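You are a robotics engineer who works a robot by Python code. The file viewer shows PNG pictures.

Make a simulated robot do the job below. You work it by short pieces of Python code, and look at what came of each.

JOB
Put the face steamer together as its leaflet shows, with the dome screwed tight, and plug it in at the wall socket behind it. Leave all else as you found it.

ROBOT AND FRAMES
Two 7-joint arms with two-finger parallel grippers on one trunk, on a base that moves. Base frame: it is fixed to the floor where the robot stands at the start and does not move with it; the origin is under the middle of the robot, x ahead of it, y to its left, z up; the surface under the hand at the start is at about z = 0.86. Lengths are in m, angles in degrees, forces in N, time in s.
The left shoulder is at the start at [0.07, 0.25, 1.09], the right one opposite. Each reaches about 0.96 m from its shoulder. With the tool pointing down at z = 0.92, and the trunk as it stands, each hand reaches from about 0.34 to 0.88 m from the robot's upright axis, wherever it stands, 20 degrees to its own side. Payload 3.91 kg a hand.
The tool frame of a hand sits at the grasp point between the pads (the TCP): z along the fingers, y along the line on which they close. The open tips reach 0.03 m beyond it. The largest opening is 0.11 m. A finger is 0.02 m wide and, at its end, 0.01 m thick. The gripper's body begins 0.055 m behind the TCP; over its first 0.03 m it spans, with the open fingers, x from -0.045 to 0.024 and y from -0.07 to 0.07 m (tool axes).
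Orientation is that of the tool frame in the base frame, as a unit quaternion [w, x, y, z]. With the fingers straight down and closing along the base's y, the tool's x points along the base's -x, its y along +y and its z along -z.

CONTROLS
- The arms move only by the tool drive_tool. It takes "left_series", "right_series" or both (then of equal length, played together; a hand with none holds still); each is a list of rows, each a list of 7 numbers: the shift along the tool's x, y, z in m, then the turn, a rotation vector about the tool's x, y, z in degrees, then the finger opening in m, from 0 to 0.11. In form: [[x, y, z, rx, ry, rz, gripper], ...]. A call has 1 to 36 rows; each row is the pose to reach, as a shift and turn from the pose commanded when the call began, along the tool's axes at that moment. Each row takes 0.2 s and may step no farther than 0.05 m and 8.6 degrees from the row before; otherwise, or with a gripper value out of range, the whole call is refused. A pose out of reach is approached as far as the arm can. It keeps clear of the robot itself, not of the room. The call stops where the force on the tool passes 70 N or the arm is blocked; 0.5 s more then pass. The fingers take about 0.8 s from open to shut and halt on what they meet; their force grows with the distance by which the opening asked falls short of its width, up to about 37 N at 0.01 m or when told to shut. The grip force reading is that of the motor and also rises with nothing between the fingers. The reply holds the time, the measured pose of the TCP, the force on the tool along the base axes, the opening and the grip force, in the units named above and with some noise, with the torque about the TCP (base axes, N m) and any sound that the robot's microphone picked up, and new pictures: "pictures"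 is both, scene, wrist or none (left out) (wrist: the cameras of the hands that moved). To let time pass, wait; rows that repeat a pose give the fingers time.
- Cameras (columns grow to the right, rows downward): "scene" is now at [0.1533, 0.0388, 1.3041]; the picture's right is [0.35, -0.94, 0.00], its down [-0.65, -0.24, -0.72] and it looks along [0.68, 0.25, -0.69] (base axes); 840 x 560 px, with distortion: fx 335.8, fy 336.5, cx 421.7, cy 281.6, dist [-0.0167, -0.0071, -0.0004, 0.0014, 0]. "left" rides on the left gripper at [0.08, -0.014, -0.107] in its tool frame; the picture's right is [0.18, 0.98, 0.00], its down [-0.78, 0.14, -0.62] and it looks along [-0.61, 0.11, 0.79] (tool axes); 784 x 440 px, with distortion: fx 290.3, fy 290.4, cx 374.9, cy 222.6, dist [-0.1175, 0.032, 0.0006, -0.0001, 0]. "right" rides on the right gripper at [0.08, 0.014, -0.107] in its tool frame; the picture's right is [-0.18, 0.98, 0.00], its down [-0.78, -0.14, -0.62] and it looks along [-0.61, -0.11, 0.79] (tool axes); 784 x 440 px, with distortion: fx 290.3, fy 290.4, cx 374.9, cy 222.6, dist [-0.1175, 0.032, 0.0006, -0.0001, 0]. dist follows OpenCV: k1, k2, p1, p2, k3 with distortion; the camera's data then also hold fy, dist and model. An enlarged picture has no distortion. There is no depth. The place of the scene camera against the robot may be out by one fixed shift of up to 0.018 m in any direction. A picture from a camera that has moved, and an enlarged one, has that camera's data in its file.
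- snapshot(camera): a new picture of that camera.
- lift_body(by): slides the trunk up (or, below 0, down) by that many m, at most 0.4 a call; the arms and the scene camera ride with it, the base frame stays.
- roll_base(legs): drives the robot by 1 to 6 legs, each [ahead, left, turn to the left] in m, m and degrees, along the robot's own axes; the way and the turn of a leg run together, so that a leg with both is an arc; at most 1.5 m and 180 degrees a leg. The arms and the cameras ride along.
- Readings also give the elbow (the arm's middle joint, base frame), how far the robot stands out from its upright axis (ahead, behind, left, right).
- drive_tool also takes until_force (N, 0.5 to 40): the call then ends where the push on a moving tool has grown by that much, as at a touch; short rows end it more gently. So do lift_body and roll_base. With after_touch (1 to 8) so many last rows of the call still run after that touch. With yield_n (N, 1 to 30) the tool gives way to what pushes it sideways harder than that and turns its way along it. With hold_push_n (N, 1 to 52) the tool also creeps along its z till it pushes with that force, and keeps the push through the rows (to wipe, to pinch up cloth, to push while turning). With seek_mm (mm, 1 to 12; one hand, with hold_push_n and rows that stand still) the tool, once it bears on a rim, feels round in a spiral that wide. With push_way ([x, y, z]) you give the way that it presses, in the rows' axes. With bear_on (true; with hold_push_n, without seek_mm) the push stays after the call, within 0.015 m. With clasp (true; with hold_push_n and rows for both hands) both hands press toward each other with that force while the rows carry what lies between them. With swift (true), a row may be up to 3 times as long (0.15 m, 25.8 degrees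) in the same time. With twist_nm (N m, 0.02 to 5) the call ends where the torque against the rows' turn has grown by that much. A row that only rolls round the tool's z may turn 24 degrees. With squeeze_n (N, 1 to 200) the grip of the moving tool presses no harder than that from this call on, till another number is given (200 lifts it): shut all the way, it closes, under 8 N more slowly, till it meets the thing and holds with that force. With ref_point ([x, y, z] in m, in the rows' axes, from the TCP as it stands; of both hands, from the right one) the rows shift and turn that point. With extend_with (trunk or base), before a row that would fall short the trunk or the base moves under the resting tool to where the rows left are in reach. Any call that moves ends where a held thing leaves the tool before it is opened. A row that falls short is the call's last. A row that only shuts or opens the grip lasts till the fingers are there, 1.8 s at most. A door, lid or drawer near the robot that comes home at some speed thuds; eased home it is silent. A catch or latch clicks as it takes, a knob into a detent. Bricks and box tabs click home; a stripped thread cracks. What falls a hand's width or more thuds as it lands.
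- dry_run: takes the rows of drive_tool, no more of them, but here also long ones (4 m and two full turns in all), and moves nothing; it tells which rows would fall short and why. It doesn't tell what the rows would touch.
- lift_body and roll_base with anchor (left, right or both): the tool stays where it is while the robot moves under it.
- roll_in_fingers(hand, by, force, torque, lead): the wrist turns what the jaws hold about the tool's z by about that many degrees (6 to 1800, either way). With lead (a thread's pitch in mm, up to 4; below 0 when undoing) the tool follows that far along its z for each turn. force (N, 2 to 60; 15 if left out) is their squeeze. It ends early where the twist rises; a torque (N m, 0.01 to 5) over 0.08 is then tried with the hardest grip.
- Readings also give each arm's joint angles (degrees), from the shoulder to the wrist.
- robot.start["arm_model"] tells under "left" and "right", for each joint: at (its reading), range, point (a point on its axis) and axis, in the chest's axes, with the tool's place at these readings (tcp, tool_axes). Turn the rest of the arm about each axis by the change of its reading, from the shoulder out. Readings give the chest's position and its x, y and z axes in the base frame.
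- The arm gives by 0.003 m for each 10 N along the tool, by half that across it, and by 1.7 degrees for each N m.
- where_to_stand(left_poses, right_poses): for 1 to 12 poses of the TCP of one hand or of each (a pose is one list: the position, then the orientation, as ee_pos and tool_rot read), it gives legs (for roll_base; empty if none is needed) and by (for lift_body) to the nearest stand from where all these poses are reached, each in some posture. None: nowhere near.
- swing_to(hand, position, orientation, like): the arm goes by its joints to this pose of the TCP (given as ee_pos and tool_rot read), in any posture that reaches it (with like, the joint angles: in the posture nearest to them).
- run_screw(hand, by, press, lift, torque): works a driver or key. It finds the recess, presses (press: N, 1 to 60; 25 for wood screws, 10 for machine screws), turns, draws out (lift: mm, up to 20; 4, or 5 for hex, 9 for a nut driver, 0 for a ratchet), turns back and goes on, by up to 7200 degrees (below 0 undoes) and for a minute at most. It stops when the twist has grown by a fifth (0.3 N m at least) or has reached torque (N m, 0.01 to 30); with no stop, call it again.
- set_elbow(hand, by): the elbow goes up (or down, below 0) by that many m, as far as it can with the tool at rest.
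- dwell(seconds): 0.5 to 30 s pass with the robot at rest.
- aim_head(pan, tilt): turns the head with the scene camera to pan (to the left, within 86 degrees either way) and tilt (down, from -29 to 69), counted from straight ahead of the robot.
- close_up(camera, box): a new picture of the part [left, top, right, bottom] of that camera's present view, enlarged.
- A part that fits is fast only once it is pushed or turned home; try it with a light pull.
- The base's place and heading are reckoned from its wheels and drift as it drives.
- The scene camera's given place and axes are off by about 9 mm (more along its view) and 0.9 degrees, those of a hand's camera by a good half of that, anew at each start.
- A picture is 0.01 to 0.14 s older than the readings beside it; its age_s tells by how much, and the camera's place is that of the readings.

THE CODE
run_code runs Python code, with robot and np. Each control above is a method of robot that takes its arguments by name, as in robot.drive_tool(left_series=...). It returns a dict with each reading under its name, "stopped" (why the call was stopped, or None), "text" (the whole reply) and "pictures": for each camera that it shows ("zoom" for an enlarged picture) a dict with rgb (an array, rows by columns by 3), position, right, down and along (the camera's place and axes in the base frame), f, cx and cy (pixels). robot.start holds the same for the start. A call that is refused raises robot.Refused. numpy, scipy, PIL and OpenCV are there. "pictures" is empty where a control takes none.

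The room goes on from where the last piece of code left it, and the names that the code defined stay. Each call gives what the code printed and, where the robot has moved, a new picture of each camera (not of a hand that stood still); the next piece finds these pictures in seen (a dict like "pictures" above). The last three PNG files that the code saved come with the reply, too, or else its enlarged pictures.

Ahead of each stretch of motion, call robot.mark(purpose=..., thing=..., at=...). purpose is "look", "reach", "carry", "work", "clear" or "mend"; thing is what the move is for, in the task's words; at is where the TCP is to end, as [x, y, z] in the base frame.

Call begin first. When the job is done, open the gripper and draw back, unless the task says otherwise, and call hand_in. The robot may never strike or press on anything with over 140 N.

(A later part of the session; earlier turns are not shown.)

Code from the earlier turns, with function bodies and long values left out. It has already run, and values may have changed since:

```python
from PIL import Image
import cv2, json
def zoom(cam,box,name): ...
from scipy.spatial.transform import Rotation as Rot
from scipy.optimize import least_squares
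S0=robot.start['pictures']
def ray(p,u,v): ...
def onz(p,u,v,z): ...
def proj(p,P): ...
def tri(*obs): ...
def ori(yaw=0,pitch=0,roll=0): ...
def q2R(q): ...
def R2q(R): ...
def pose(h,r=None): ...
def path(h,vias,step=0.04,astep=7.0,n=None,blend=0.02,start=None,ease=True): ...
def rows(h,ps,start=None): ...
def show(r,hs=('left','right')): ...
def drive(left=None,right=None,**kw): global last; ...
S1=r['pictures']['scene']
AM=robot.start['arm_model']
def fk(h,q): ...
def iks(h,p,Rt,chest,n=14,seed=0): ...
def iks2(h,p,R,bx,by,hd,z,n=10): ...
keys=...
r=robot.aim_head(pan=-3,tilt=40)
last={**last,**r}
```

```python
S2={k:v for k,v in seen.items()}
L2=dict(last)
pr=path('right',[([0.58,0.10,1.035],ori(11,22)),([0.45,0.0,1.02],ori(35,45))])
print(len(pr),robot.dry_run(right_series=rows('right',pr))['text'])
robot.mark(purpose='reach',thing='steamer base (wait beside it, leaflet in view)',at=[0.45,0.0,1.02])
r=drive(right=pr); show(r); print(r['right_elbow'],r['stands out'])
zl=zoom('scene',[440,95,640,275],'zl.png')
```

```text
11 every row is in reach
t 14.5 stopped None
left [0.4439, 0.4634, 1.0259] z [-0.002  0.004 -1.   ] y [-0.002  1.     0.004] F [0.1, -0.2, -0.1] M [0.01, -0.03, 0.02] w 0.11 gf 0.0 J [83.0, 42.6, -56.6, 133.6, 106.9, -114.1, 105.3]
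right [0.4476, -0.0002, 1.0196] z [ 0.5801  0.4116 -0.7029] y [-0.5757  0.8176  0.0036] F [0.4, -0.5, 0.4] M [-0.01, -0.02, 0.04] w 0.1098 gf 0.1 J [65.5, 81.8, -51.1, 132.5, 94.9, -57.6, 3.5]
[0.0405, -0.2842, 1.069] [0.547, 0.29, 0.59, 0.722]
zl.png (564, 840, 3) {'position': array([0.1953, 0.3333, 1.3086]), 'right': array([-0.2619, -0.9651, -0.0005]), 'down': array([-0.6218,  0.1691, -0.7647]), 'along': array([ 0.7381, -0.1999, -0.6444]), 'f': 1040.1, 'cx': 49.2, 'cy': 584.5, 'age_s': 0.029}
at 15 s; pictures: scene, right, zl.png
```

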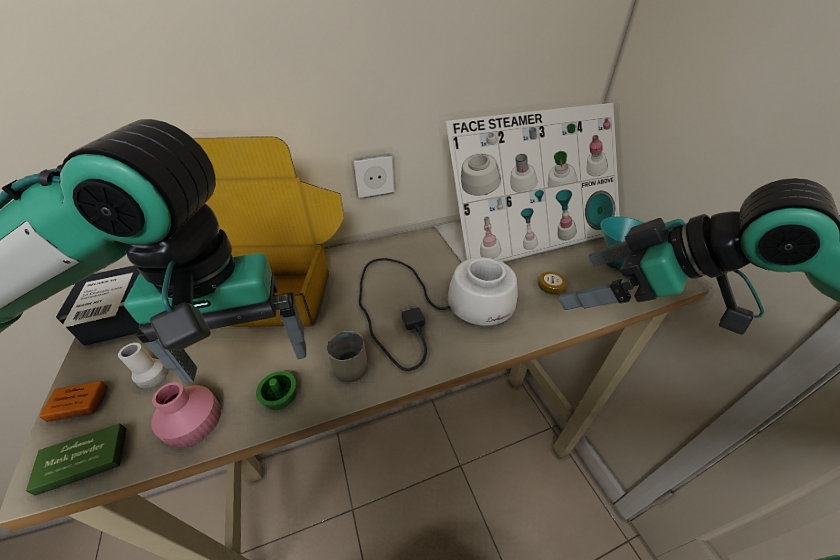

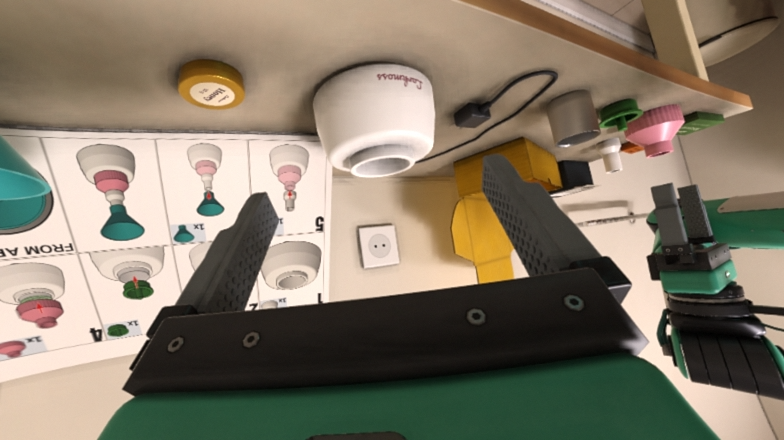

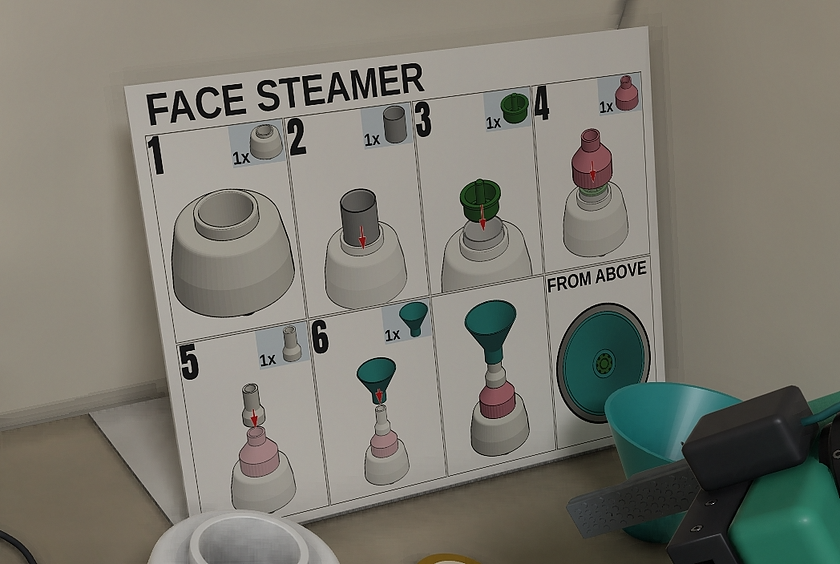

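```python
S3={k:v for k,v in seen.items()}
zl2=zoom('scene',[495,115,615,195],'zl2.png')
a_cup=zoom('scene',[245,315,385,425],'a_cup.png')
a_base=zoom('scene',[390,245,530,340],'a_base.png')
```

```text
zl2.png (564, 840, 3) {'position': array([0.1953, 0.3333, 1.3086]), 'right': array([-0.2619, -0.9651, -0.0005]), 'down': array([-0.6218,  0.1691, -0.7647]), 'along': array([ 0.7381, -0.1999, -0.6444]), 'f': 2319.5, 'cx': -506.9, 'cy': 1160.5, 'age_s': 0.029}
a_cup.png (564, 840, 3) {'position': array([0.1953, 0.3333, 1.3086]), 'right': array([-0.2619, -0.9651, -0.0005]), 'down': array([-0.6218,  0.1691, -0.7647]), 'along': array([ 0.7381, -0.1999, -0.6444]), 'f': 1699.9, 'cx': 965.7, 'cy': -168.9, 'age_s': 0.029}
a_base.png (564, 840, 3) {'position': array([0.1953, 0.3333, 1.3086]), 'right': array([-0.2619, -0.9651, -0.0005]), 'down': array([-0.6218,  0.1691, -0.7647]), 'along': array([ 0.7381, -0.1999, -0.6444]), 'f': 1996.0, 'cx': 192.1, 'cy': 217.1, 'age_s': 0.029}
at 15 s; pictures: zl2.png, a_cup.png, a_base.png
```

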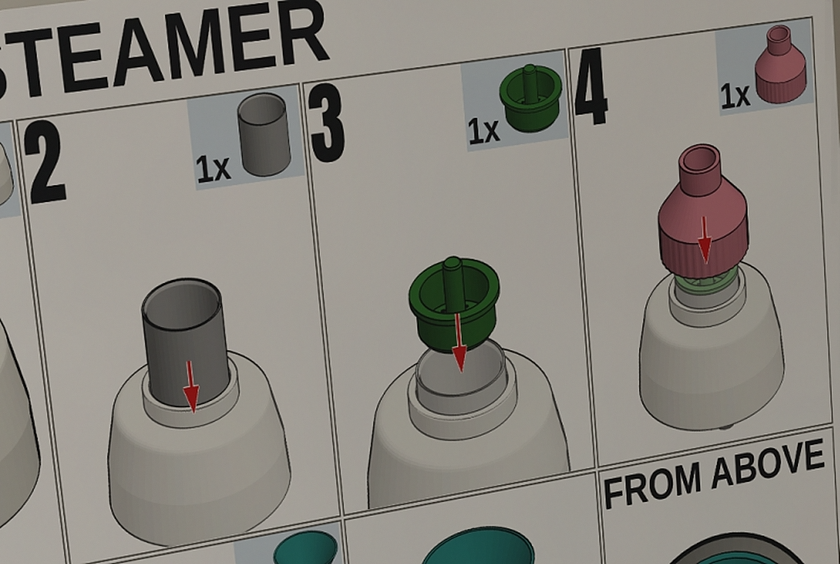

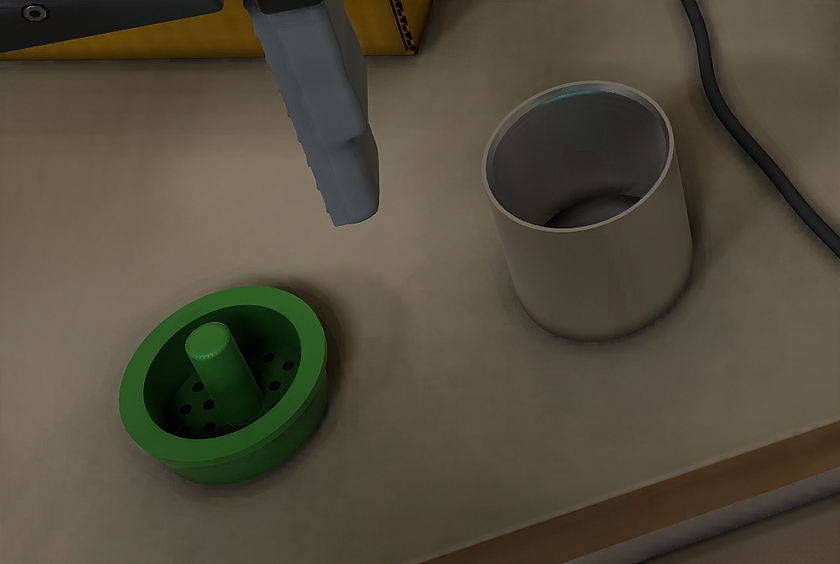

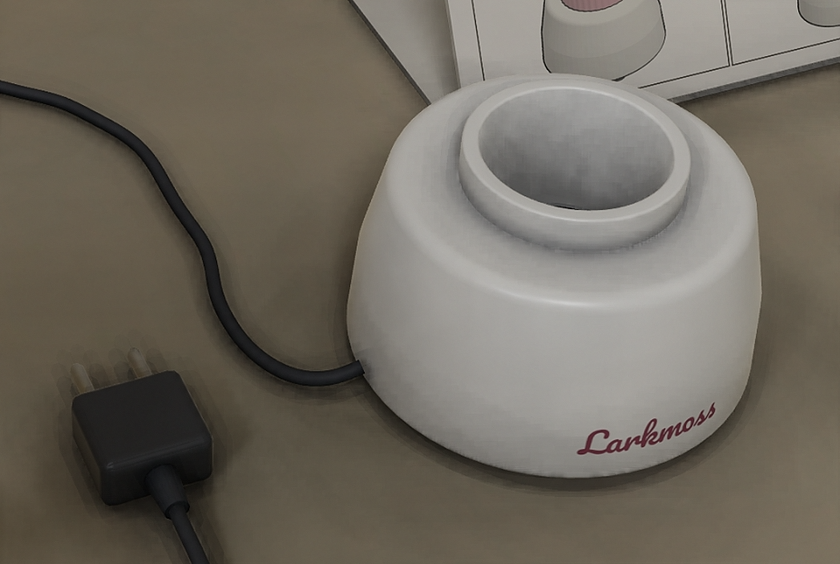

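```python
b_base=zoom('right',[300,55,510,185],'b_base.png')
b_parts=zoom('right',[535,80,705,180],'b_parts.png')
a_dome=zoom('scene',[100,335,250,455],'a_dome.png')
```

```text
b_base.png (443, 784, 3) {'position': array([ 0.331 , -0.0657,  1.0374]), 'right': array([-0.4661,  0.8754,  0.1286]), 'down': array([ 0.1693, -0.0544,  0.9841]), 'along': array([ 0.8684,  0.4805, -0.1228]), 'f': 913.2, 'cx': 288.9, 'cy': 562.0, 'age_s': 0.04}
b_parts.png (443, 784, 3) {'position': array([ 0.331 , -0.0657,  1.0374]), 'right': array([-0.4661,  0.8754,  0.1286]), 'down': array([ 0.1693, -0.0544,  0.9841]), 'along': array([ 0.8684,  0.4805, -0.1228]), 'f': 1109.6, 'cx': -633.8, 'cy': 612.6, 'age_s': 0.04}
a_dome.png (564, 840, 3) {'position': array([0.1953, 0.3333, 1.3086]), 'right': array([-0.2619, -0.9651, -0.0005]), 'down': array([-0.6218,  0.1691, -0.7647]), 'along': array([ 0.7381, -0.1999, -0.6444]), 'f': 1503.9, 'cx': 1556.2, 'cy': -240.7, 'age_s': 0.029}
at 15 s; pictures: b_base.png, b_parts.png, a_dome.png
```

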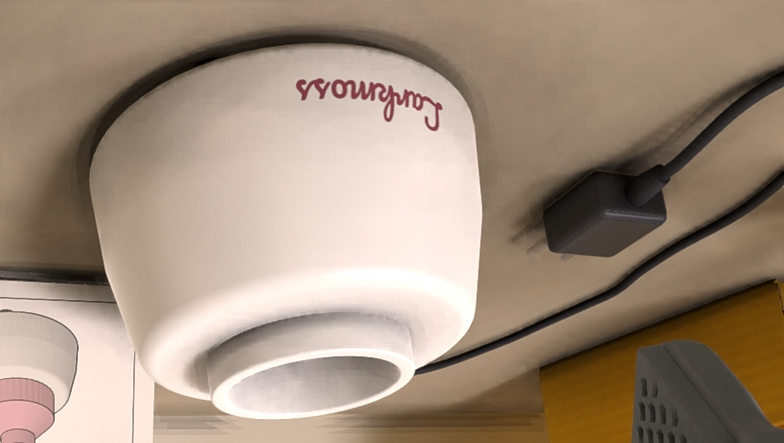

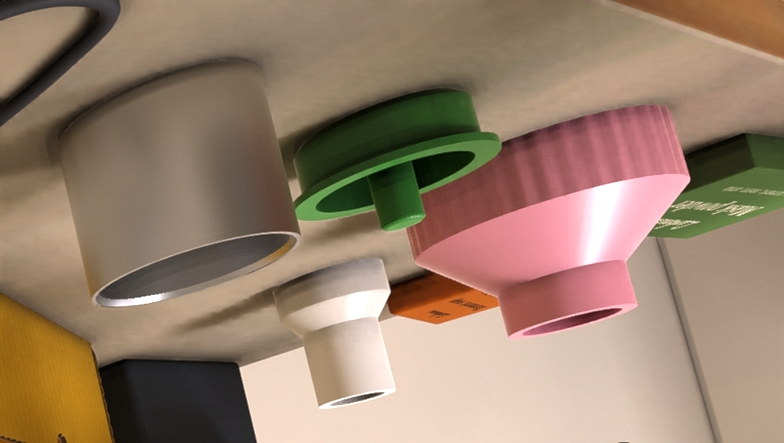

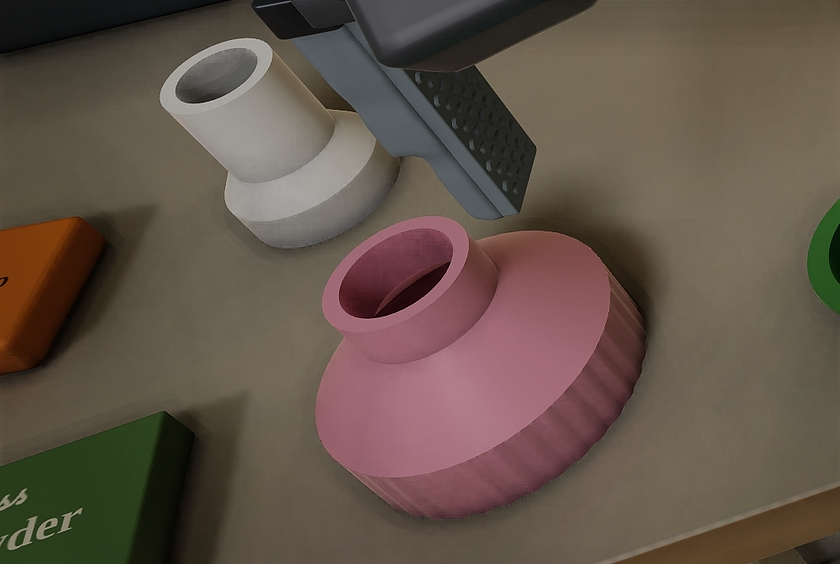

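```python
c_cup=zoom('left',[200,100,420,240],'c_cup.png')
c_dome=zoom('left',[420,110,600,230],'c_dome.png')
c_base=zoom('left',[0,100,230,270],'c_base.png')
```

```text
c_cup.png (443, 784, 3) {'position': array([0.3654, 0.4461, 1.1345]), 'right': array([-0.1796,  0.9837,  0.0025]), 'down': array([0.7771, 0.1402, 0.6136]), 'along': array([ 0.6033,  0.1122, -0.7896]), 'f': 865.6, 'cx': 600.5, 'cy': 389.3, 'age_s': 0.023}
c_dome.png (443, 784, 3) {'position': array([0.3654, 0.4461, 1.1345]), 'right': array([-0.1796,  0.9837,  0.0025]), 'down': array([0.7771, 0.1402, 0.6136]), 'along': array([ 0.6033,  0.1122, -0.7896]), 'f': 988.5, 'cx': -101.6, 'cy': 416.9, 'age_s': 0.023}
c_base.png (443, 784, 3) {'position': array([0.3654, 0.4461, 1.1345]), 'right': array([-0.1796,  0.9837,  0.0025]), 'down': array([0.7771, 0.1402, 0.6136]), 'along': array([ 0.6033,  0.1122, -0.7896]), 'f': 679.8, 'cx': 1057.6, 'cy': 320.4, 'age_s': 0.023}
at 15 s; pictures: c_cup.png, c_dome.png, c_base.png
```

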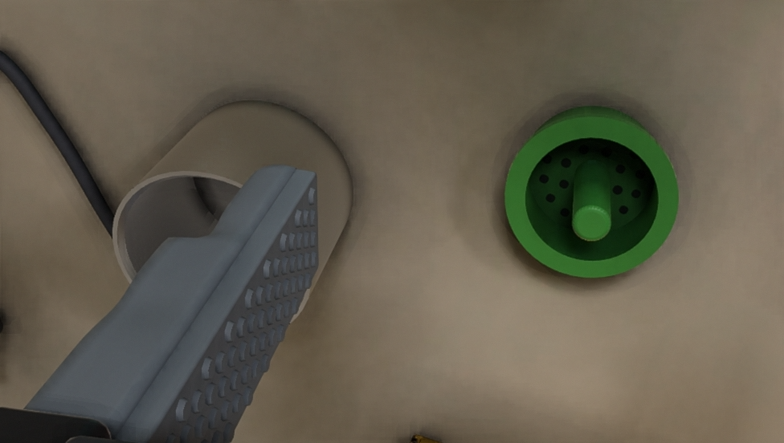

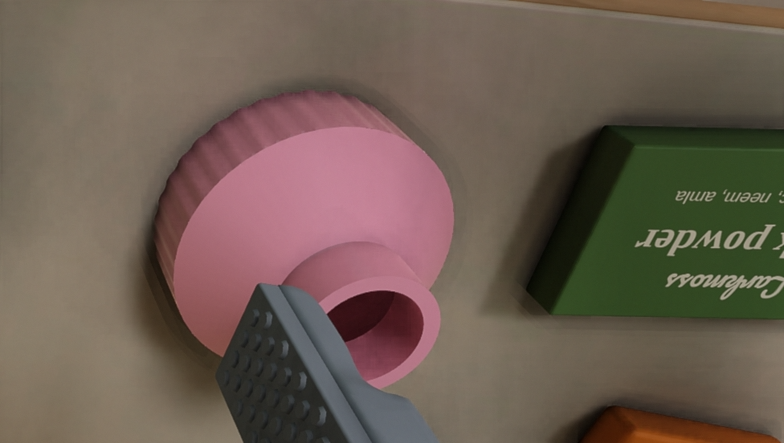

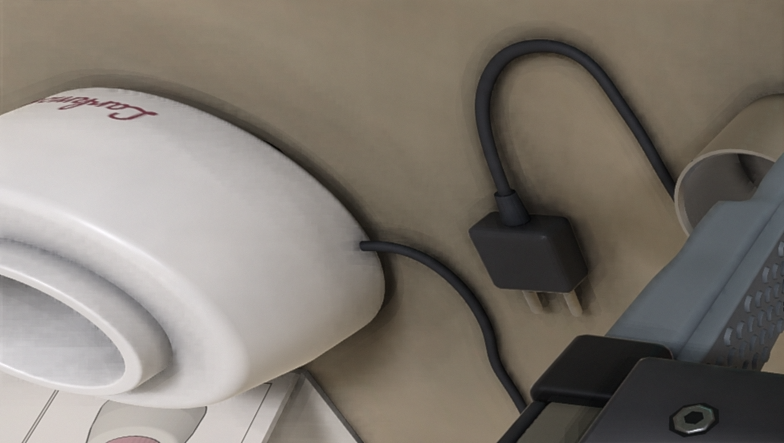

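```python
f_l=zoom('left',[170,135,620,325],'f_l.png')
f_r=zoom('right',[140,140,620,365],'f_r.png')
f_s=zoom('scene',[135,280,315,395],'f_s.png')
```

```text
f_l.png (443, 784, 3) {'position': array([0.3654, 0.4461, 1.1345]), 'right': array([-0.1796,  0.9837,  0.0025]), 'down': array([0.7771, 0.1402, 0.6136]), 'along': array([ 0.6033,  0.1122, -0.7896]), 'f': 466.8, 'cx': 353.0, 'cy': 208.8, 'age_s': 0.023}
f_r.png (443, 784, 3) {'position': array([ 0.331 , -0.0657,  1.0374]), 'right': array([-0.4661,  0.8754,  0.1286]), 'down': array([ 0.1693, -0.0544,  0.9841]), 'along': array([ 0.8684,  0.4805, -0.1228]), 'f': 431.2, 'cx': 382.7, 'cy': 172.3, 'age_s': 0.04}
f_s.png (564, 840, 3) {'position': array([0.1953, 0.3333, 1.3086]), 'right': array([-0.2619, -0.9651, -0.0005]), 'down': array([-0.6218,  0.1691, -0.7647]), 'along': array([ 0.7381, -0.1999, -0.6444]), 'f': 1509.7, 'cx': 1320.9, 'cy': 24.9, 'age_s': 0.029}
at 15 s; pictures: f_l.png, f_r.png, f_s.png
```

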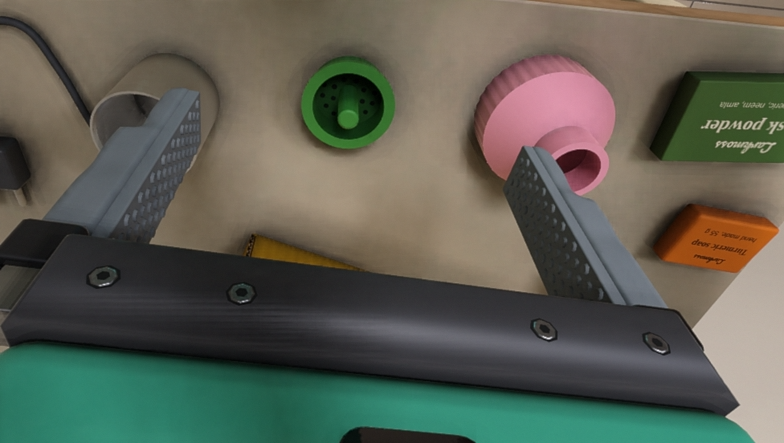

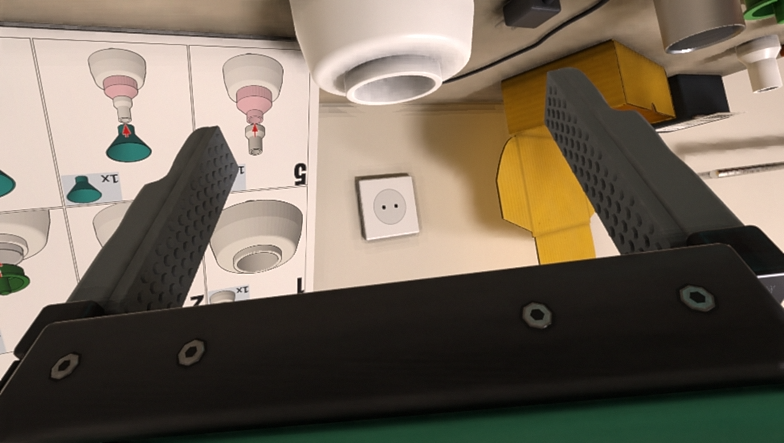

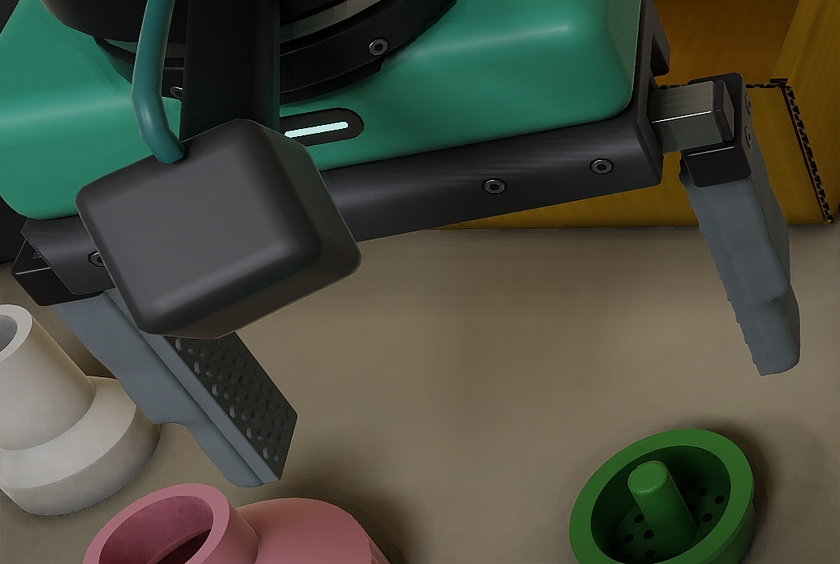

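```python
f_s2=zoom('scene',[545,225,675,320],'f_s2.png')
b_sock=zoom('right',[315,205,445,280],'b_sock.png')
a_sock=zoom('scene',[305,130,445,223],'a_sock.png')
```

```text
f_s2.png (564, 840, 3) {'position': array([0.1953, 0.3333, 1.3086]), 'right': array([-0.2619, -0.9651, -0.0005]), 'down': array([-0.6218,  0.1691, -0.7647]), 'along': array([ 0.7381, -0.1999, -0.6444]), 'f': 1977.0, 'cx': -696.0, 'cy': 335.6, 'age_s': 0.029}
b_sock.png (443, 784, 3) {'position': array([ 0.331 , -0.0657,  1.0374]), 'right': array([-0.4661,  0.8754,  0.1286]), 'down': array([ 0.1693, -0.0544,  0.9841]), 'along': array([ 0.8684,  0.4805, -0.1228]), 'f': 1699.2, 'cx': 361.3, 'cy': 103.8, 'age_s': 0.04}
a_sock.png (564, 840, 3) {'position': array([0.1953, 0.3333, 1.3086]), 'right': array([-0.2619, -0.9651, -0.0005]), 'down': array([-0.6218,  0.1691, -0.7647]), 'along': array([ 0.7381, -0.1999, -0.6444]), 'f': 2000.8, 'cx': 701.1, 'cy': 910.0, 'age_s': 0.029}
at 15 s; pictures: f_s2.png, b_sock.png, a_sock.png
```

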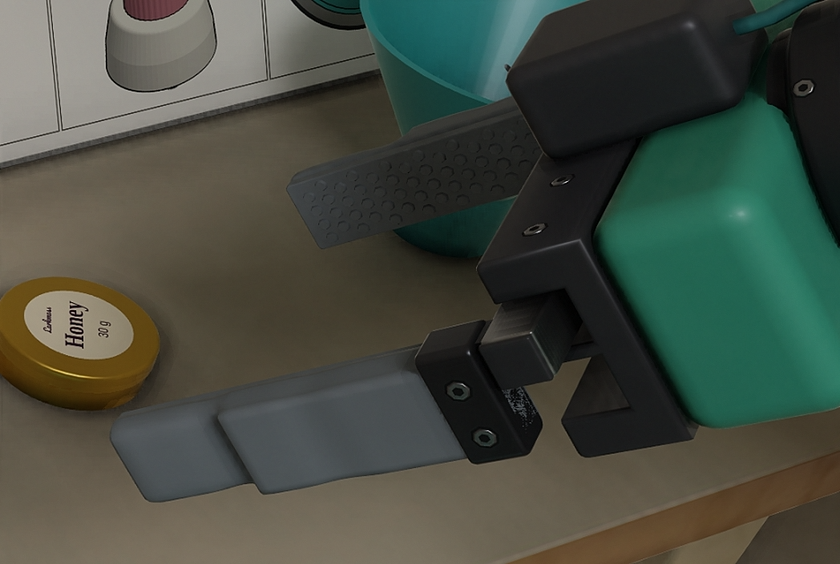

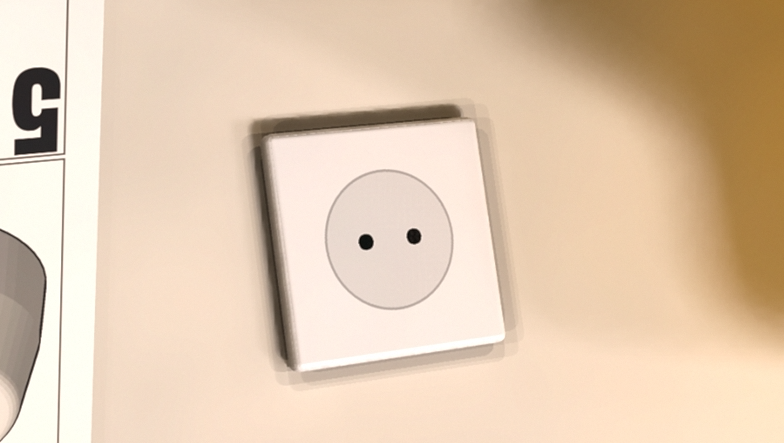

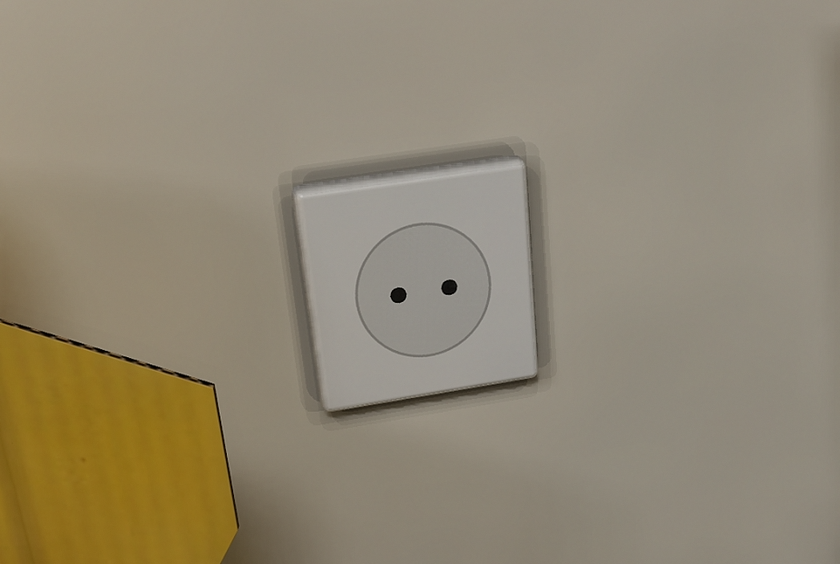

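```python
def camR(p): 
    M=np.stack([p['right'],p['down'],p['along']],1); U,_,V=np.linalg.svd(M); return U@V
L3=dict(last)
for h,p,r in [('left',S0['left'],robot.start),('right',S0['right'],robot.start),('left',S2['left'],L2),('right',S2['right'],L2),('left',c_cup,L3),('right',S3['right'],L3),('right',b_base,L3)]:
    t,R=pose(h,r); print(h,R.inv().apply(p['position']-t),(R.inv()*Rot.from_matrix(camR(p))).as_rotvec(degrees=True))
r=robot.snapshot(camera='left'); print(r.keys()); print(r['text'])
```

```text
left [ 0.0772 -0.0152 -0.1072] [-31.6152 -26.3926  76.404 ]
right [ 0.0805  0.0145 -0.1067] [-27.7135 -33.0299  96.1428]
left [ 0.0799 -0.0139 -0.1062] [-31.6272 -26.36    76.5425]
right [ 0.0807  0.0135 -0.1066] [-27.7924 -32.9379  96.14  ]
left [ 0.0788 -0.0167 -0.1085] [-31.4399 -26.409   76.6061]
right [ 0.0809  0.0136 -0.1071] [-27.722  -33.0451  95.9967]
right [ 0.0809  0.0136 -0.1071] [-27.722  -33.0451  95.9967]
dict_keys(['stopped', 'text', 'taken', 'pictures'])
taken
at 15 s; pictures: none, as the robot has not moved
```

```python
r=robot.dry_run(left_series=[[0,0,0,0,0,0,0.11]]); print({k:v for k,v in r.items() if k!='pictures'})
for i in range(3):
    p=robot.snapshot(camera='left')['pictures']['left']; print(p['position'],p['along'],p['age_s'])
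print(S2['left']['position'],S2['left']['along'])
print(L3['chest position'],L3['chest axes'],L3['robot x, y, heading'])
print(S2['scene']['position'],S2['scene']['along'],S3['scene']['position'],S3['scene']['along'])
a=cv2.cvtColor(S2['left']['rgb'],cv2.COLOR_RGB2GRAY).astype(np.float32)[100:220,300:460]; b=cv2.cvtColor(p['rgb'],cv2.COLOR_RGB2GRAY).astype(np.float32)[100:220,300:460]
print(cv2.phaseCorrelate(a,b), proj(S2['left'],[0.49,0.46,0.89]),proj(p,[0.49,0.46,0.89]))
```

```text
{'stopped': None, 'text': 'every row is in reach', 'every row is in reach': ''}
[0.3654 0.4461 1.1345] [ 0.6033  0.1122 -0.7896] 0.023
[0.3654 0.4461 1.1345] [ 0.6033  0.1122 -0.7896] 0.023
[0.3654 0.4461 1.1345] [ 0.6033  0.1122 -0.7896] 0.023
[0.3649 0.449  1.1331] [ 0.6029  0.1122 -0.7898]
[0.0411, 0.3711, 1.0878] [[0.9777, -0.21, -0.0029], [0.21, 0.9777, 0.0007], [0.0027, -0.0013, 1.0]] [0.0333, 0.3738, -12.3]
[0.1975 0.3348 1.3119] [ 0.7371 -0.2007 -0.6453] [0.1953 0.3333 1.3086] [ 0.7381 -0.1999 -0.6444]
((1.142267988363514, 0.4540151228587632), 0.9405089218417804) [[361.6283 168.5043]] [[364.9203 167.6926]]
at 15 s; pictures: scene
```

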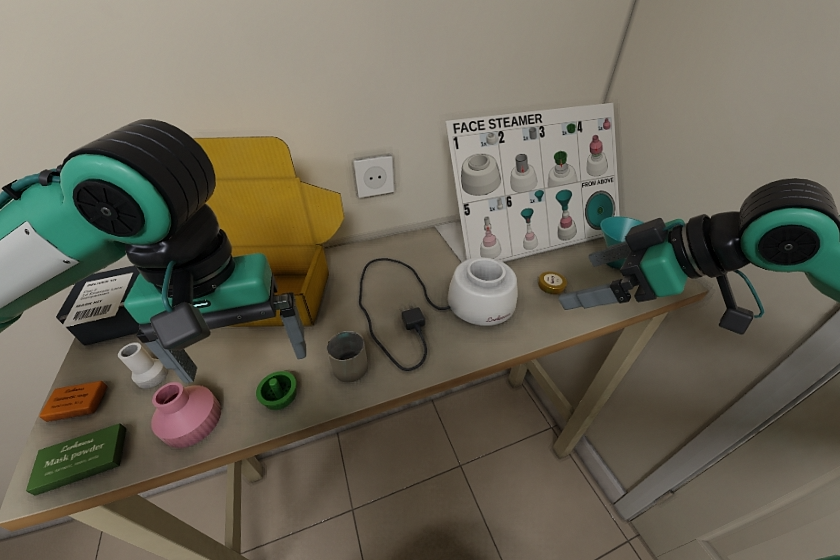

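```python
# shots: name -> (camera, tool poses at that time)
SH={}; OBS=[]; CIR={}; 
def shot(name,cam,r=None,pre=False): SH[name]=dict(cam=cam,T={h:pose(h,r) for h in('left','right')},pre=pre)
shot('s3','scene',L3);shot('l3','left',L3);shot('r3','right',L3);shot('r2','right',L2)
V={}  # variable name -> (value array, prior mean, prior sigma)
def var(n,v,sig=None): 
    if n not in V: V[n]=[np.array(v,float).ravel(),np.array(v,float).ravel(),None if sig is None else np.broadcast_to(np.array(sig,float),np.array(v).ravel().shape).copy()]
def val(n): return V[n][0]
for c,(a,b) in dict(scene=(0.012,0.7),left=(0.003,0.35),right=(0.003,0.35)).items(): var('cam_'+c,np.zeros(6),[a]*3+[np.radians(b)]*3)
def cor(p,sn,X=None):
    X=X or val
    d=X('cam_'+SH[sn]['cam']).copy()
    if 'sh_'+sn in V: d=d+X('sh_'+sn)
    R=camR(p); R2=R@Rot.from_rotvec(d[3:]).as_matrix()
    q=dict(p); q['position']=np.array(p['position'])+R@d[:3]; q['right'],q['down'],q['along']=R2.T
    return q
def cray(p,uv):
    q=dict(p); q['position']=np.zeros(3);q['right'],q['down'],q['along']=np.eye(3)
    return np.array([ray(q,u,v)[1] for u,v in uv])
def obs_pt(sn,p,uv,fn,sig=1.5,tag=''):
    var('sh_'+sn,np.zeros(6),[0.0008]*3+[np.radians(0.06)]*3)
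    OBS.append(dict(k='p',sn=sn,p=p,d=cray(p,[uv])[0],fn=fn,sig=sig,tag=tag))
def obs_c(sn,p,uvs,fn,sig=1.5,tag=''):
    var('sh_'+sn,np.zeros(6),[0.0008]*3+[np.radians(0.06)]*3)
    OBS.append(dict(k='c',sn=sn,p=p,d=cray(p,uvs),fn=fn,sig=sig,tag=tag))
def res1(o,X):
    q=cor(o['p'],o['sn'],X); R=np.stack([q['right'],q['down'],q['along']],1); f=o['p']['f']
    if o['k']=='p':
        P=(o['fn'](X,o['sn'])-q['position'])@R
        return (P[:2]/P[2]-o['d'][:2]/o['d'][2])*f
    c=o['fn'](X,o['sn']); C,r=c[0],c[1]; n=c[2] if len(c)>2 else np.array([0,0,1.])
    def g(xy):
        d=np.c_[xy,np.ones(len(xy))]@R.T; t=((C-q['position'])@n)/(d@n); return np.linalg.norm(q['position']+d*t[:,None]-C,axis=1)-r
    xy=o['d'][:,:2]/o['d'][:,2:]; g0=g(xy); e=1e-5
    gx=(g(xy+[e,0])-g(xy-[e,0]))/(2*e); gy=(g(xy+[0,e])-g(xy-[0,e]))/(2*e)
    return g0/np.hypot(gx,gy)*f
def solve(names=None,obs=None,verbose=True):
    names=names or list(V); obs=obs or OBS; idx={};k=0
    for n in names: idx[n]=slice(k,k+len(V[n][0]));k+=len(V[n][0])
    def F(x):
        X=lambda n: x[idx[n]] if n in idx else V[n][0]
        out=[res1(o,X)/o['sig'] for o in obs]
        out+=[(X(n)-V[n][1])/V[n][2] for n in names if V[n][2] is not None]
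        return np.concatenate(out)
    s=least_squares(F,np.concatenate([V[n][0] for n in names]),loss='soft_l1',f_scale=2.0,x_scale=0.01,max_nfev=40)
    cov=np.linalg.pinv(s.jac.T@s.jac); sd=np.sqrt(np.diag(cov))
    for n in names:
        V[n][0]=s.x[idx[n]].copy()
        if verbose and not n.startswith('sh_'): print(n,V[n][0],'+-',sd[idx[n]])
    if verbose:
        print([(o['tag'],o['sn'],round(float(np.sqrt(np.mean(res1(o,val)**2))),1)) for o in obs if np.sqrt(np.mean(res1(o,val)**2))>1.5*o['sig']])
def circ(obj,name):   # horizontal circle on a standing object: obj -> xy, name -> (z,r)
    return lambda X,sn:(np.r_[X(obj),X(name)[0]],X(name)[1])
def foot(obj,name): return lambda X,sn:(np.r_[X(obj),X('table')[0]+0.0005],X(name)[0])
def wp(n): return lambda X,sn:X(n)
def tp(h,fn): return lambda X,sn:SH[sn]['T'][h][0]+SH[sn]['T'][h][1].apply(fn(X))
var('table',[0.86],0.01)
var('cup',[0.52,0.37]);var('cup_top',[0.92,0.026]);var('cup_foot',[0.026],0.001)
var('bas',[0.5,0.46]);var('bas_fl',[0.885,0.025]);var('bas_in',[0.885,0.019]);var('bas_knob',[0.9,0.005]);var('bas_foot',[0.022])
var('dome',[0.48,0.57]);var('dome_top',[0.93,0.018]);var('dome_sk',[0.885,0.04]);var('dome_foot',[0.04])
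var('neck',[0.58,0.68]);var('neck_top',[0.93,0.015]);var('neck_foot',[0.023])
var('base',[0.6,0.11]);var('base_top',[0.95,0.033]);var('base_in',[0.95,0.027])
obs_c('s3',a_cup,[(482,168),(590,81),(674,135),(560,232),(520,104),(642,202)],circ('cup','cup_top'),tag='cup')
obs_c('l3',c_cup,[(113,230),(180,171),(135,188),(240,184),(130,280)],circ('cup','cup_top'),tag='cup')
obs_c('r3',b_parts,[(91,299),(301,236),(130,307),(270,231)],circ('cup','cup_top'),tag='cup')
obs_c('s3',a_cup,[(600,341),(692,258),(530,318)],foot('cup','cup_foot'),3,tag='cupf')
obs_c('l3',c_cup,[(250,101),(352,190),(320,128)],foot('cup','cup_foot'),3,tag='cupf')
obs_c('r3',b_parts,[(235,59),(130,84)],foot('cup','cup_foot'),3,tag='cupf')
obs_c('s3',a_cup,[(120,400),(255,286),(327,350),(190,461),(165,320),(295,412)],circ('bas','bas_fl'),tag='bas')
obs_c('s3',a_cup,[(144,394),(250,305),(301,352),(195,439)],circ('bas','bas_in'),tag='basin')
obs_c('l3',c_cup,[(505,197),(679,199),(592,277),(592,116)],circ('bas','bas_fl'),tag='bas')
obs_c('l3',c_cup,[(526,198),(658,199),(592,259),(592,138)],circ('bas','bas_in'),tag='basin')
obs_c('r3',b_parts,[(295,213),(501,143),(330,221)],circ('bas','bas_fl'),tag='bas')
obs_c('r3',b_parts,[(440,88),(350,111)],foot('bas','bas_foot'),3,tag='basf')
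obs_c('s3',a_cup,[(225,485),(300,442)],foot('bas','bas_foot'),3,tag='basf')
obs_c('l3',c_cup,[(592,106)],foot('bas','bas_foot'),3,tag='basf')
kn=lambda X,sn:np.r_[X('bas'),X('bas_knob')[0]]
V['bas_knob'][2]=np.array([1,0.001])
obs_pt('s3',a_cup,(207,340),kn,tag='knob');obs_pt('l3',c_cup,(591,223),kn,tag='knob');obs_pt('r3',b_parts,(404,224),kn,2,tag='knob')
obs_c('s3',a_dome,[(322,300),(435,216),(470,245),(360,333)],circ('dome','dome_top'),tag='dome')
obs_c('l3',c_dome,[(440,315),(390,277),(380,389),(325,300)],circ('dome','dome_top'),tag='dome')
obs_c('r3',b_parts,[(509,334),(637,302),(525,338)],circ('dome','dome_top'),tag='dome')
obs_c('s3',a_dome,[(316,410),(400,478),(610,290),(535,231),(545,412)],circ('dome','dome_sk'),tag='domesk')
obs_c('l3',c_dome,[(174,275),(345,127),(454,215),(230,173)],circ('dome','dome_sk'),tag='domesk')
obs_c('r3',b_parts,[(690,180),(414,261),(550,198)],circ('dome','dome_sk'),tag='domesk')
obs_c('s3',a_dome,[(440,519),(647,335),(575,462)],foot('dome','dome_foot'),3,tag='domef')
obs_c('l3',c_dome,[(315,91),(155,230),(215,128)],foot('dome','dome_foot'),3,tag='domef')
obs_c('r3',b_parts,[(655,105),(560,122)],foot('dome','dome_foot'),3,tag='domef')
obs_c('s3',a_dome,[(160,95),(245,38),(272,58),(190,116)],circ('neck','neck_top'),tag='neck')
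obs_c('r3',b_parts,[(319,407),(396,390)],circ('neck','neck_top'),tag='neck')
obs_pt('r3',b_parts,(357,398.5),lambda X,sn:np.r_[X('neck'),X('neck_top')[0]],tag='neckc')
obs_c('s3',a_dome,[(290,248),(399,170),(355,225)],foot('neck','neck_foot'),3,tag='neckf')
obs_c('r3',b_parts,[(370,257),(320,264)],foot('neck','neck_foot'),3,tag='neckf')
obs_c('s3',a_base,[(461,148),(560,80),(690,163),(590,221)],circ('base','base_top'),2,tag='base')
obs_c('s3',a_base,[(479,145),(565,87),(675,160),(588,210)],circ('base','base_in'),tag='basein')
obs_c('r3',b_base,[(212,398),(415,369),(275,419)],circ('base','base_top'),tag='base')
obs_c('r3',b_base,[(229,396),(400,371),(282,412),(345,356)],circ('base','base_in'),tag='basein')
obs_c('l3',c_base,[(127,365),(80,385),(50,300)],circ('base','base_in'),2,tag='basein')
obs_c('r2',S2['right'],[(187,52),(150,85),(172,10)],circ('base','base_in'),1.5,tag='basein')
obs_c('r2',S2['right'],[(201,52),(157,96),(100,62)],circ('base','base_top'),1.5,tag='base')
var('hL',[0.88,0.25,1.0]);var('hR',[0.88,0.23,1.0])
obs_pt('s3',a_sock,(398.5,295),wp('hL'),1,'h');obs_pt('s3',a_sock,(449,287),wp('hR'),1,'h')
obs_pt('r3',b_sock,(414,236),wp('hL'),1,'h');obs_pt('r3',b_sock,(366,241.5),wp('hR'),1,'h')
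var('scr',[0.024,0.028,0.046,-0.065],[0.003,0.01,0.01,0.01]); var('tip',[0.0095,0.055,0.03],[0.0007,0.0007,0.0007])
def scr(i): return lambda X:np.array([X('scr')[0],[-X('scr')[2],-X('scr')[1],X('scr')[1],X('scr')[2]][i],X('scr')[3]])
def tip(sx,sy): return lambda X:X('tip')*[sx,sy,1]
for i,uv in enumerate([(103,276),(241,293),(544,329),(657,343)]): obs_pt('l3',f_l,uv,tp('left',scr(i)),1,'scr')
for i,uv in enumerate([(65,366),(191,352),(537,315),(697,298)]): obs_pt('r3',f_r,uv,tp('right',scr(i)),1,'scr')
obs_pt('s3',f_s,(601,166),tp('left',scr(0)),2,'scr');obs_pt('s3',f_s,(494,186),tp('left',scr(1)),2,'scr')
obs_pt('l3',f_l,(199,91),tp('left',tip(1,-1)),tag='tip');obs_pt('l3',f_l,(523,146),tp('left',tip(1,1)),tag='tip');obs_pt('l3',f_l,(503,186),tp('left',tip(-1,1)),tag='tip')
obs_pt('r3',f_r,(218,126),tp('right',tip(1,-1)),tag='tip');obs_pt('r3',f_r,(239,168),tp('right',tip(-1,-1)),tag='tip');obs_pt('r3',f_r,(547,71),tp('right',tip(1,1)),tag='tip');obs_pt('r3',f_r,(545,121),tp('right',tip(-1,1)),tag='tip')
obs_pt('s3',f_s,(760,376),tp('left',tip(1,-1)),3,'tip');obs_pt('s3',f_s,(279,481),tp('left',tip(1,1)),3,'tip');obs_pt('s3',f_s,(298,415),tp('left',tip(-1,1)),3,'tip')
obs_pt('s3',f_s2,(287,188),tp('right',tip(-1,-1)),3,'tip');obs_pt('s3',f_s2,(321,249),tp('right',tip(1,-1)),3,'tip')
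solve()
```

```text
cam_scene [ 0.0081  0.0078 -0.0233 -0.0164  0.0054  0.0082] +- [0.0019 0.0015 0.0012 0.0027 0.0031 0.0017]
cam_left [-0.0006  0.0015 -0.0052  0.0018  0.0005  0.0008] +- [0.0008 0.0009 0.0012 0.0028 0.002  0.0017]
cam_right [ 0.     -0.0028  0.0076 -0.0019  0.0037  0.0045] +- [0.0007 0.0008 0.0011 0.0025 0.0016 0.0016]
table [0.858] +- [0.0011]
cup [0.5071 0.3572] +- [0.0005 0.0003]
cup_top [0.916 0.028] +- [0.0008 0.0002]
cup_foot [0.0269] +- [0.0005]
bas [0.4845 0.4652] +- [0.0006 0.0004]
bas_fl [0.8826 0.028 ] +- [0.001  0.0002]
bas_in [0.8826 0.0213] +- [0.0011 0.0002]
bas_knob [0.898 0.005] +- [0.001 0.001]
bas_foot [0.0216] +- [0.0007]
dome [0.4784 0.5882] +- [0.0007 0.0008]
dome_top [0.9284 0.0181] +- [0.0011 0.0002]
dome_sk [0.8863 0.0391] +- [0.0012 0.0002]
dome_foot [0.0389] +- [0.0006]
neck [0.5749 0.6668] +- [0.001  0.0014]
neck_top [0.9244 0.0152] +- [0.0014 0.0002]
neck_foot [0.022] +- [0.001]
base [0.5872 0.0963] +- [0.0006 0.0004]
base_top [0.9403 0.034 ] +- [0.0008 0.0003]
base_in [0.9409 0.0286] +- [0.0007 0.0002]
hL [0.8698 0.2499 1.009 ] +- [0.0013 0.0007 0.0013]
hR [0.8717 0.231  1.0089] +- [0.0013 0.0007 0.0013]
scr [ 0.0234  0.0252  0.0459 -0.0643] +- [0.0006 0.0003 0.0005 0.0008]
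tip [0.0094 0.0559 0.0302] +- [0.0002 0.0003 0.0006]
[('basein', 'r2', 2.7), ('base', 'r2', 2.4)]
at 15 s; pictures: none, as the robot has not moved
```

```python
def circle_pts(C,r,n=120,nrm=None):
    a=np.linspace(0,2*np.pi,n,endpoint=False); P=np.c_[np.cos(a),np.sin(a),0*a]*r
    if nrm is not None:
        ax=np.cross([0,0,1.],nrm); s=np.linalg.norm(ax)
        if s>1e-9: P=Rot.from_rotvec(ax/s*np.arctan2(s,nrm[2])).apply(P)
    return P+C
def overlay(p,sn,circles,name,pts=(),scale=1):
    q=cor(p,sn); im=cv2.resize(p['rgb'],None,fx=scale,fy=scale,interpolation=cv2.INTER_CUBIC).copy()
    for c in circles:
        for u,v in (proj(q,circle_pts(np.array(c[0]),c[1],nrm=c[2] if len(c)>2 else None))+0.5)*scale-0.5:
            if abs(u)<5000 and abs(v)<5000: cv2.circle(im,(int(round(u*8)),int(round(v*8))),6,(255,0,0),-1,cv2.LINE_AA,3)
    for P in pts:
        u,v=(proj(q,P)[0]+0.5)*scale-0.5; cv2.drawMarker(im,(int(round(u)),int(round(v))),(255,255,0),cv2.MARKER_CROSS,12,1)
    Image.fromarray(im).save(name); return im
B=val('base')
im=overlay(S2['right'],'r2',[([*B,z],0.0285) for z in (0.9405,0.90,0.89,0.88)],'o1.png',scale=3)
Image.fromarray(im[:400,100:900]).save('o1.png')
overlay(a_base,'s3',[([*B,z],0.0285) for z in (0.9405,0.90,0.89)]+[([*B,0.9275],0.034),([*B,0.9275],0.05),([*B,0.862],0.062)],'o2.png');
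overlay(b_base,'r3',[([*B,0.9405],0.034),([*B,0.9275],0.034),([*B,0.9275],0.05),([*B,0.92],0.055),([*B,0.862],0.062),([*B,0.885],0.062)],'o3.png');
```

```text
at 15 s; pictures: o1.png, o2.png, o3.png
```

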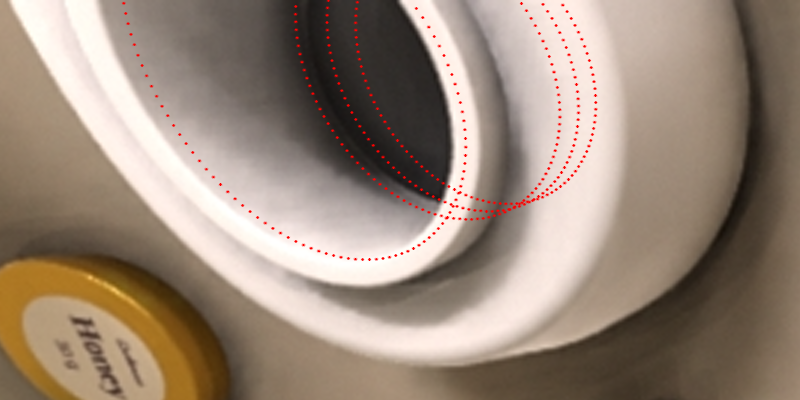

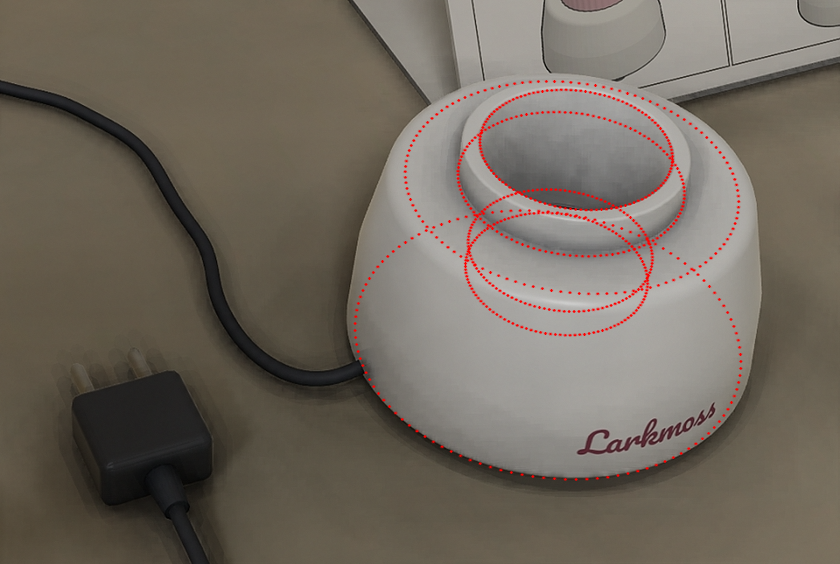

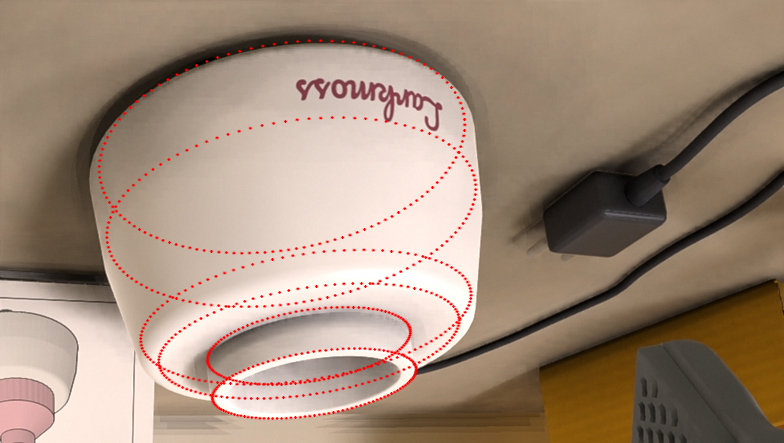

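```python
cx,cy=val('cup'); zg=0.9355
pl=path('left',[([cx,cy,0.99],ori(-20),0.08),([cx,cy,zg],ori(-20),0.08)],step=0.035,blend=0.012)
pl.append((pl[-1][0],pl[-1][1],0.0))
print(len(pl),robot.dry_run(left_series=rows('left',pl))['text'])
robot.mark(purpose='reach',thing='steel cup',at=[float(cx),float(cy),zg])
r=drive(left=pl,squeeze_n=25); show(r)
L4=dict(last)
d_cup=zoom('left',[250,90,500,230],'d_cup.png')
e_cup=zoom('right',[520,75,660,165],'e_cup.png')
g_cup=zoom('scene',[285,300,415,395],'g_cup.png')
```

```text
8 every row is in reach
t 18.0 stopped None
left [0.5069, 0.3574, 0.937] z [-0.0016  0.0023 -1.    ] y [0.3408 0.9401 0.0016] F [1.0, -0.6, 2.0] M [-0.04, -0.01, 0.0] w 0.0545 gf 22.0 J [88.4, 32.7, -82.8, 119.5, 91.8, -96.2, 79.0]
right [0.4477, -0.0006, 1.02] z [ 0.5801  0.4116 -0.7029] y [-0.5757  0.8176  0.0036] F [-1.2, 0.4, -0.2] M [0.02, 0.02, 0.02] w 0.1098 gf 0.1 J [61.5, 81.7, -48.1, 132.7, 93.9, -57.3, 3.4]
d_cup.png (443, 784, 3) {'position': array([0.4264, 0.3703, 1.0437]), 'right': array([0.1654, 0.9863, 0.0014]), 'down': array([ 0.777 , -0.1312,  0.6157]), 'along': array([ 0.6073, -0.1007, -0.788 ]), 'f': 869.2, 'cx': 391.5, 'cy': 418.4, 'age_s': 0.039}
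e_cup.png (443, 784, 3) {'position': array([ 0.331 , -0.0661,  1.0377]), 'right': array([-0.4661,  0.8754,  0.1287]), 'down': array([ 0.1691, -0.0546,  0.9841]), 'along': array([ 0.8685,  0.4805, -0.1225]), 'f': 1218.4, 'cx': -592.5, 'cy': 693.9, 'age_s': 0.056}
g_cup.png (564, 840, 3) {'position': array([0.1955, 0.3327, 1.3159]), 'right': array([-0.2618, -0.9651, -0.001 ]), 'down': array([-0.6219,  0.1694, -0.7646]), 'along': array([ 0.7381, -0.1996, -0.6445]), 'f': 1982.7, 'cx': 846.3, 'cy': -108.5, 'age_s': 0.045}
at 18 s; pictures: scene, left, d_cup.png, e_cup.png, g_cup.png
```

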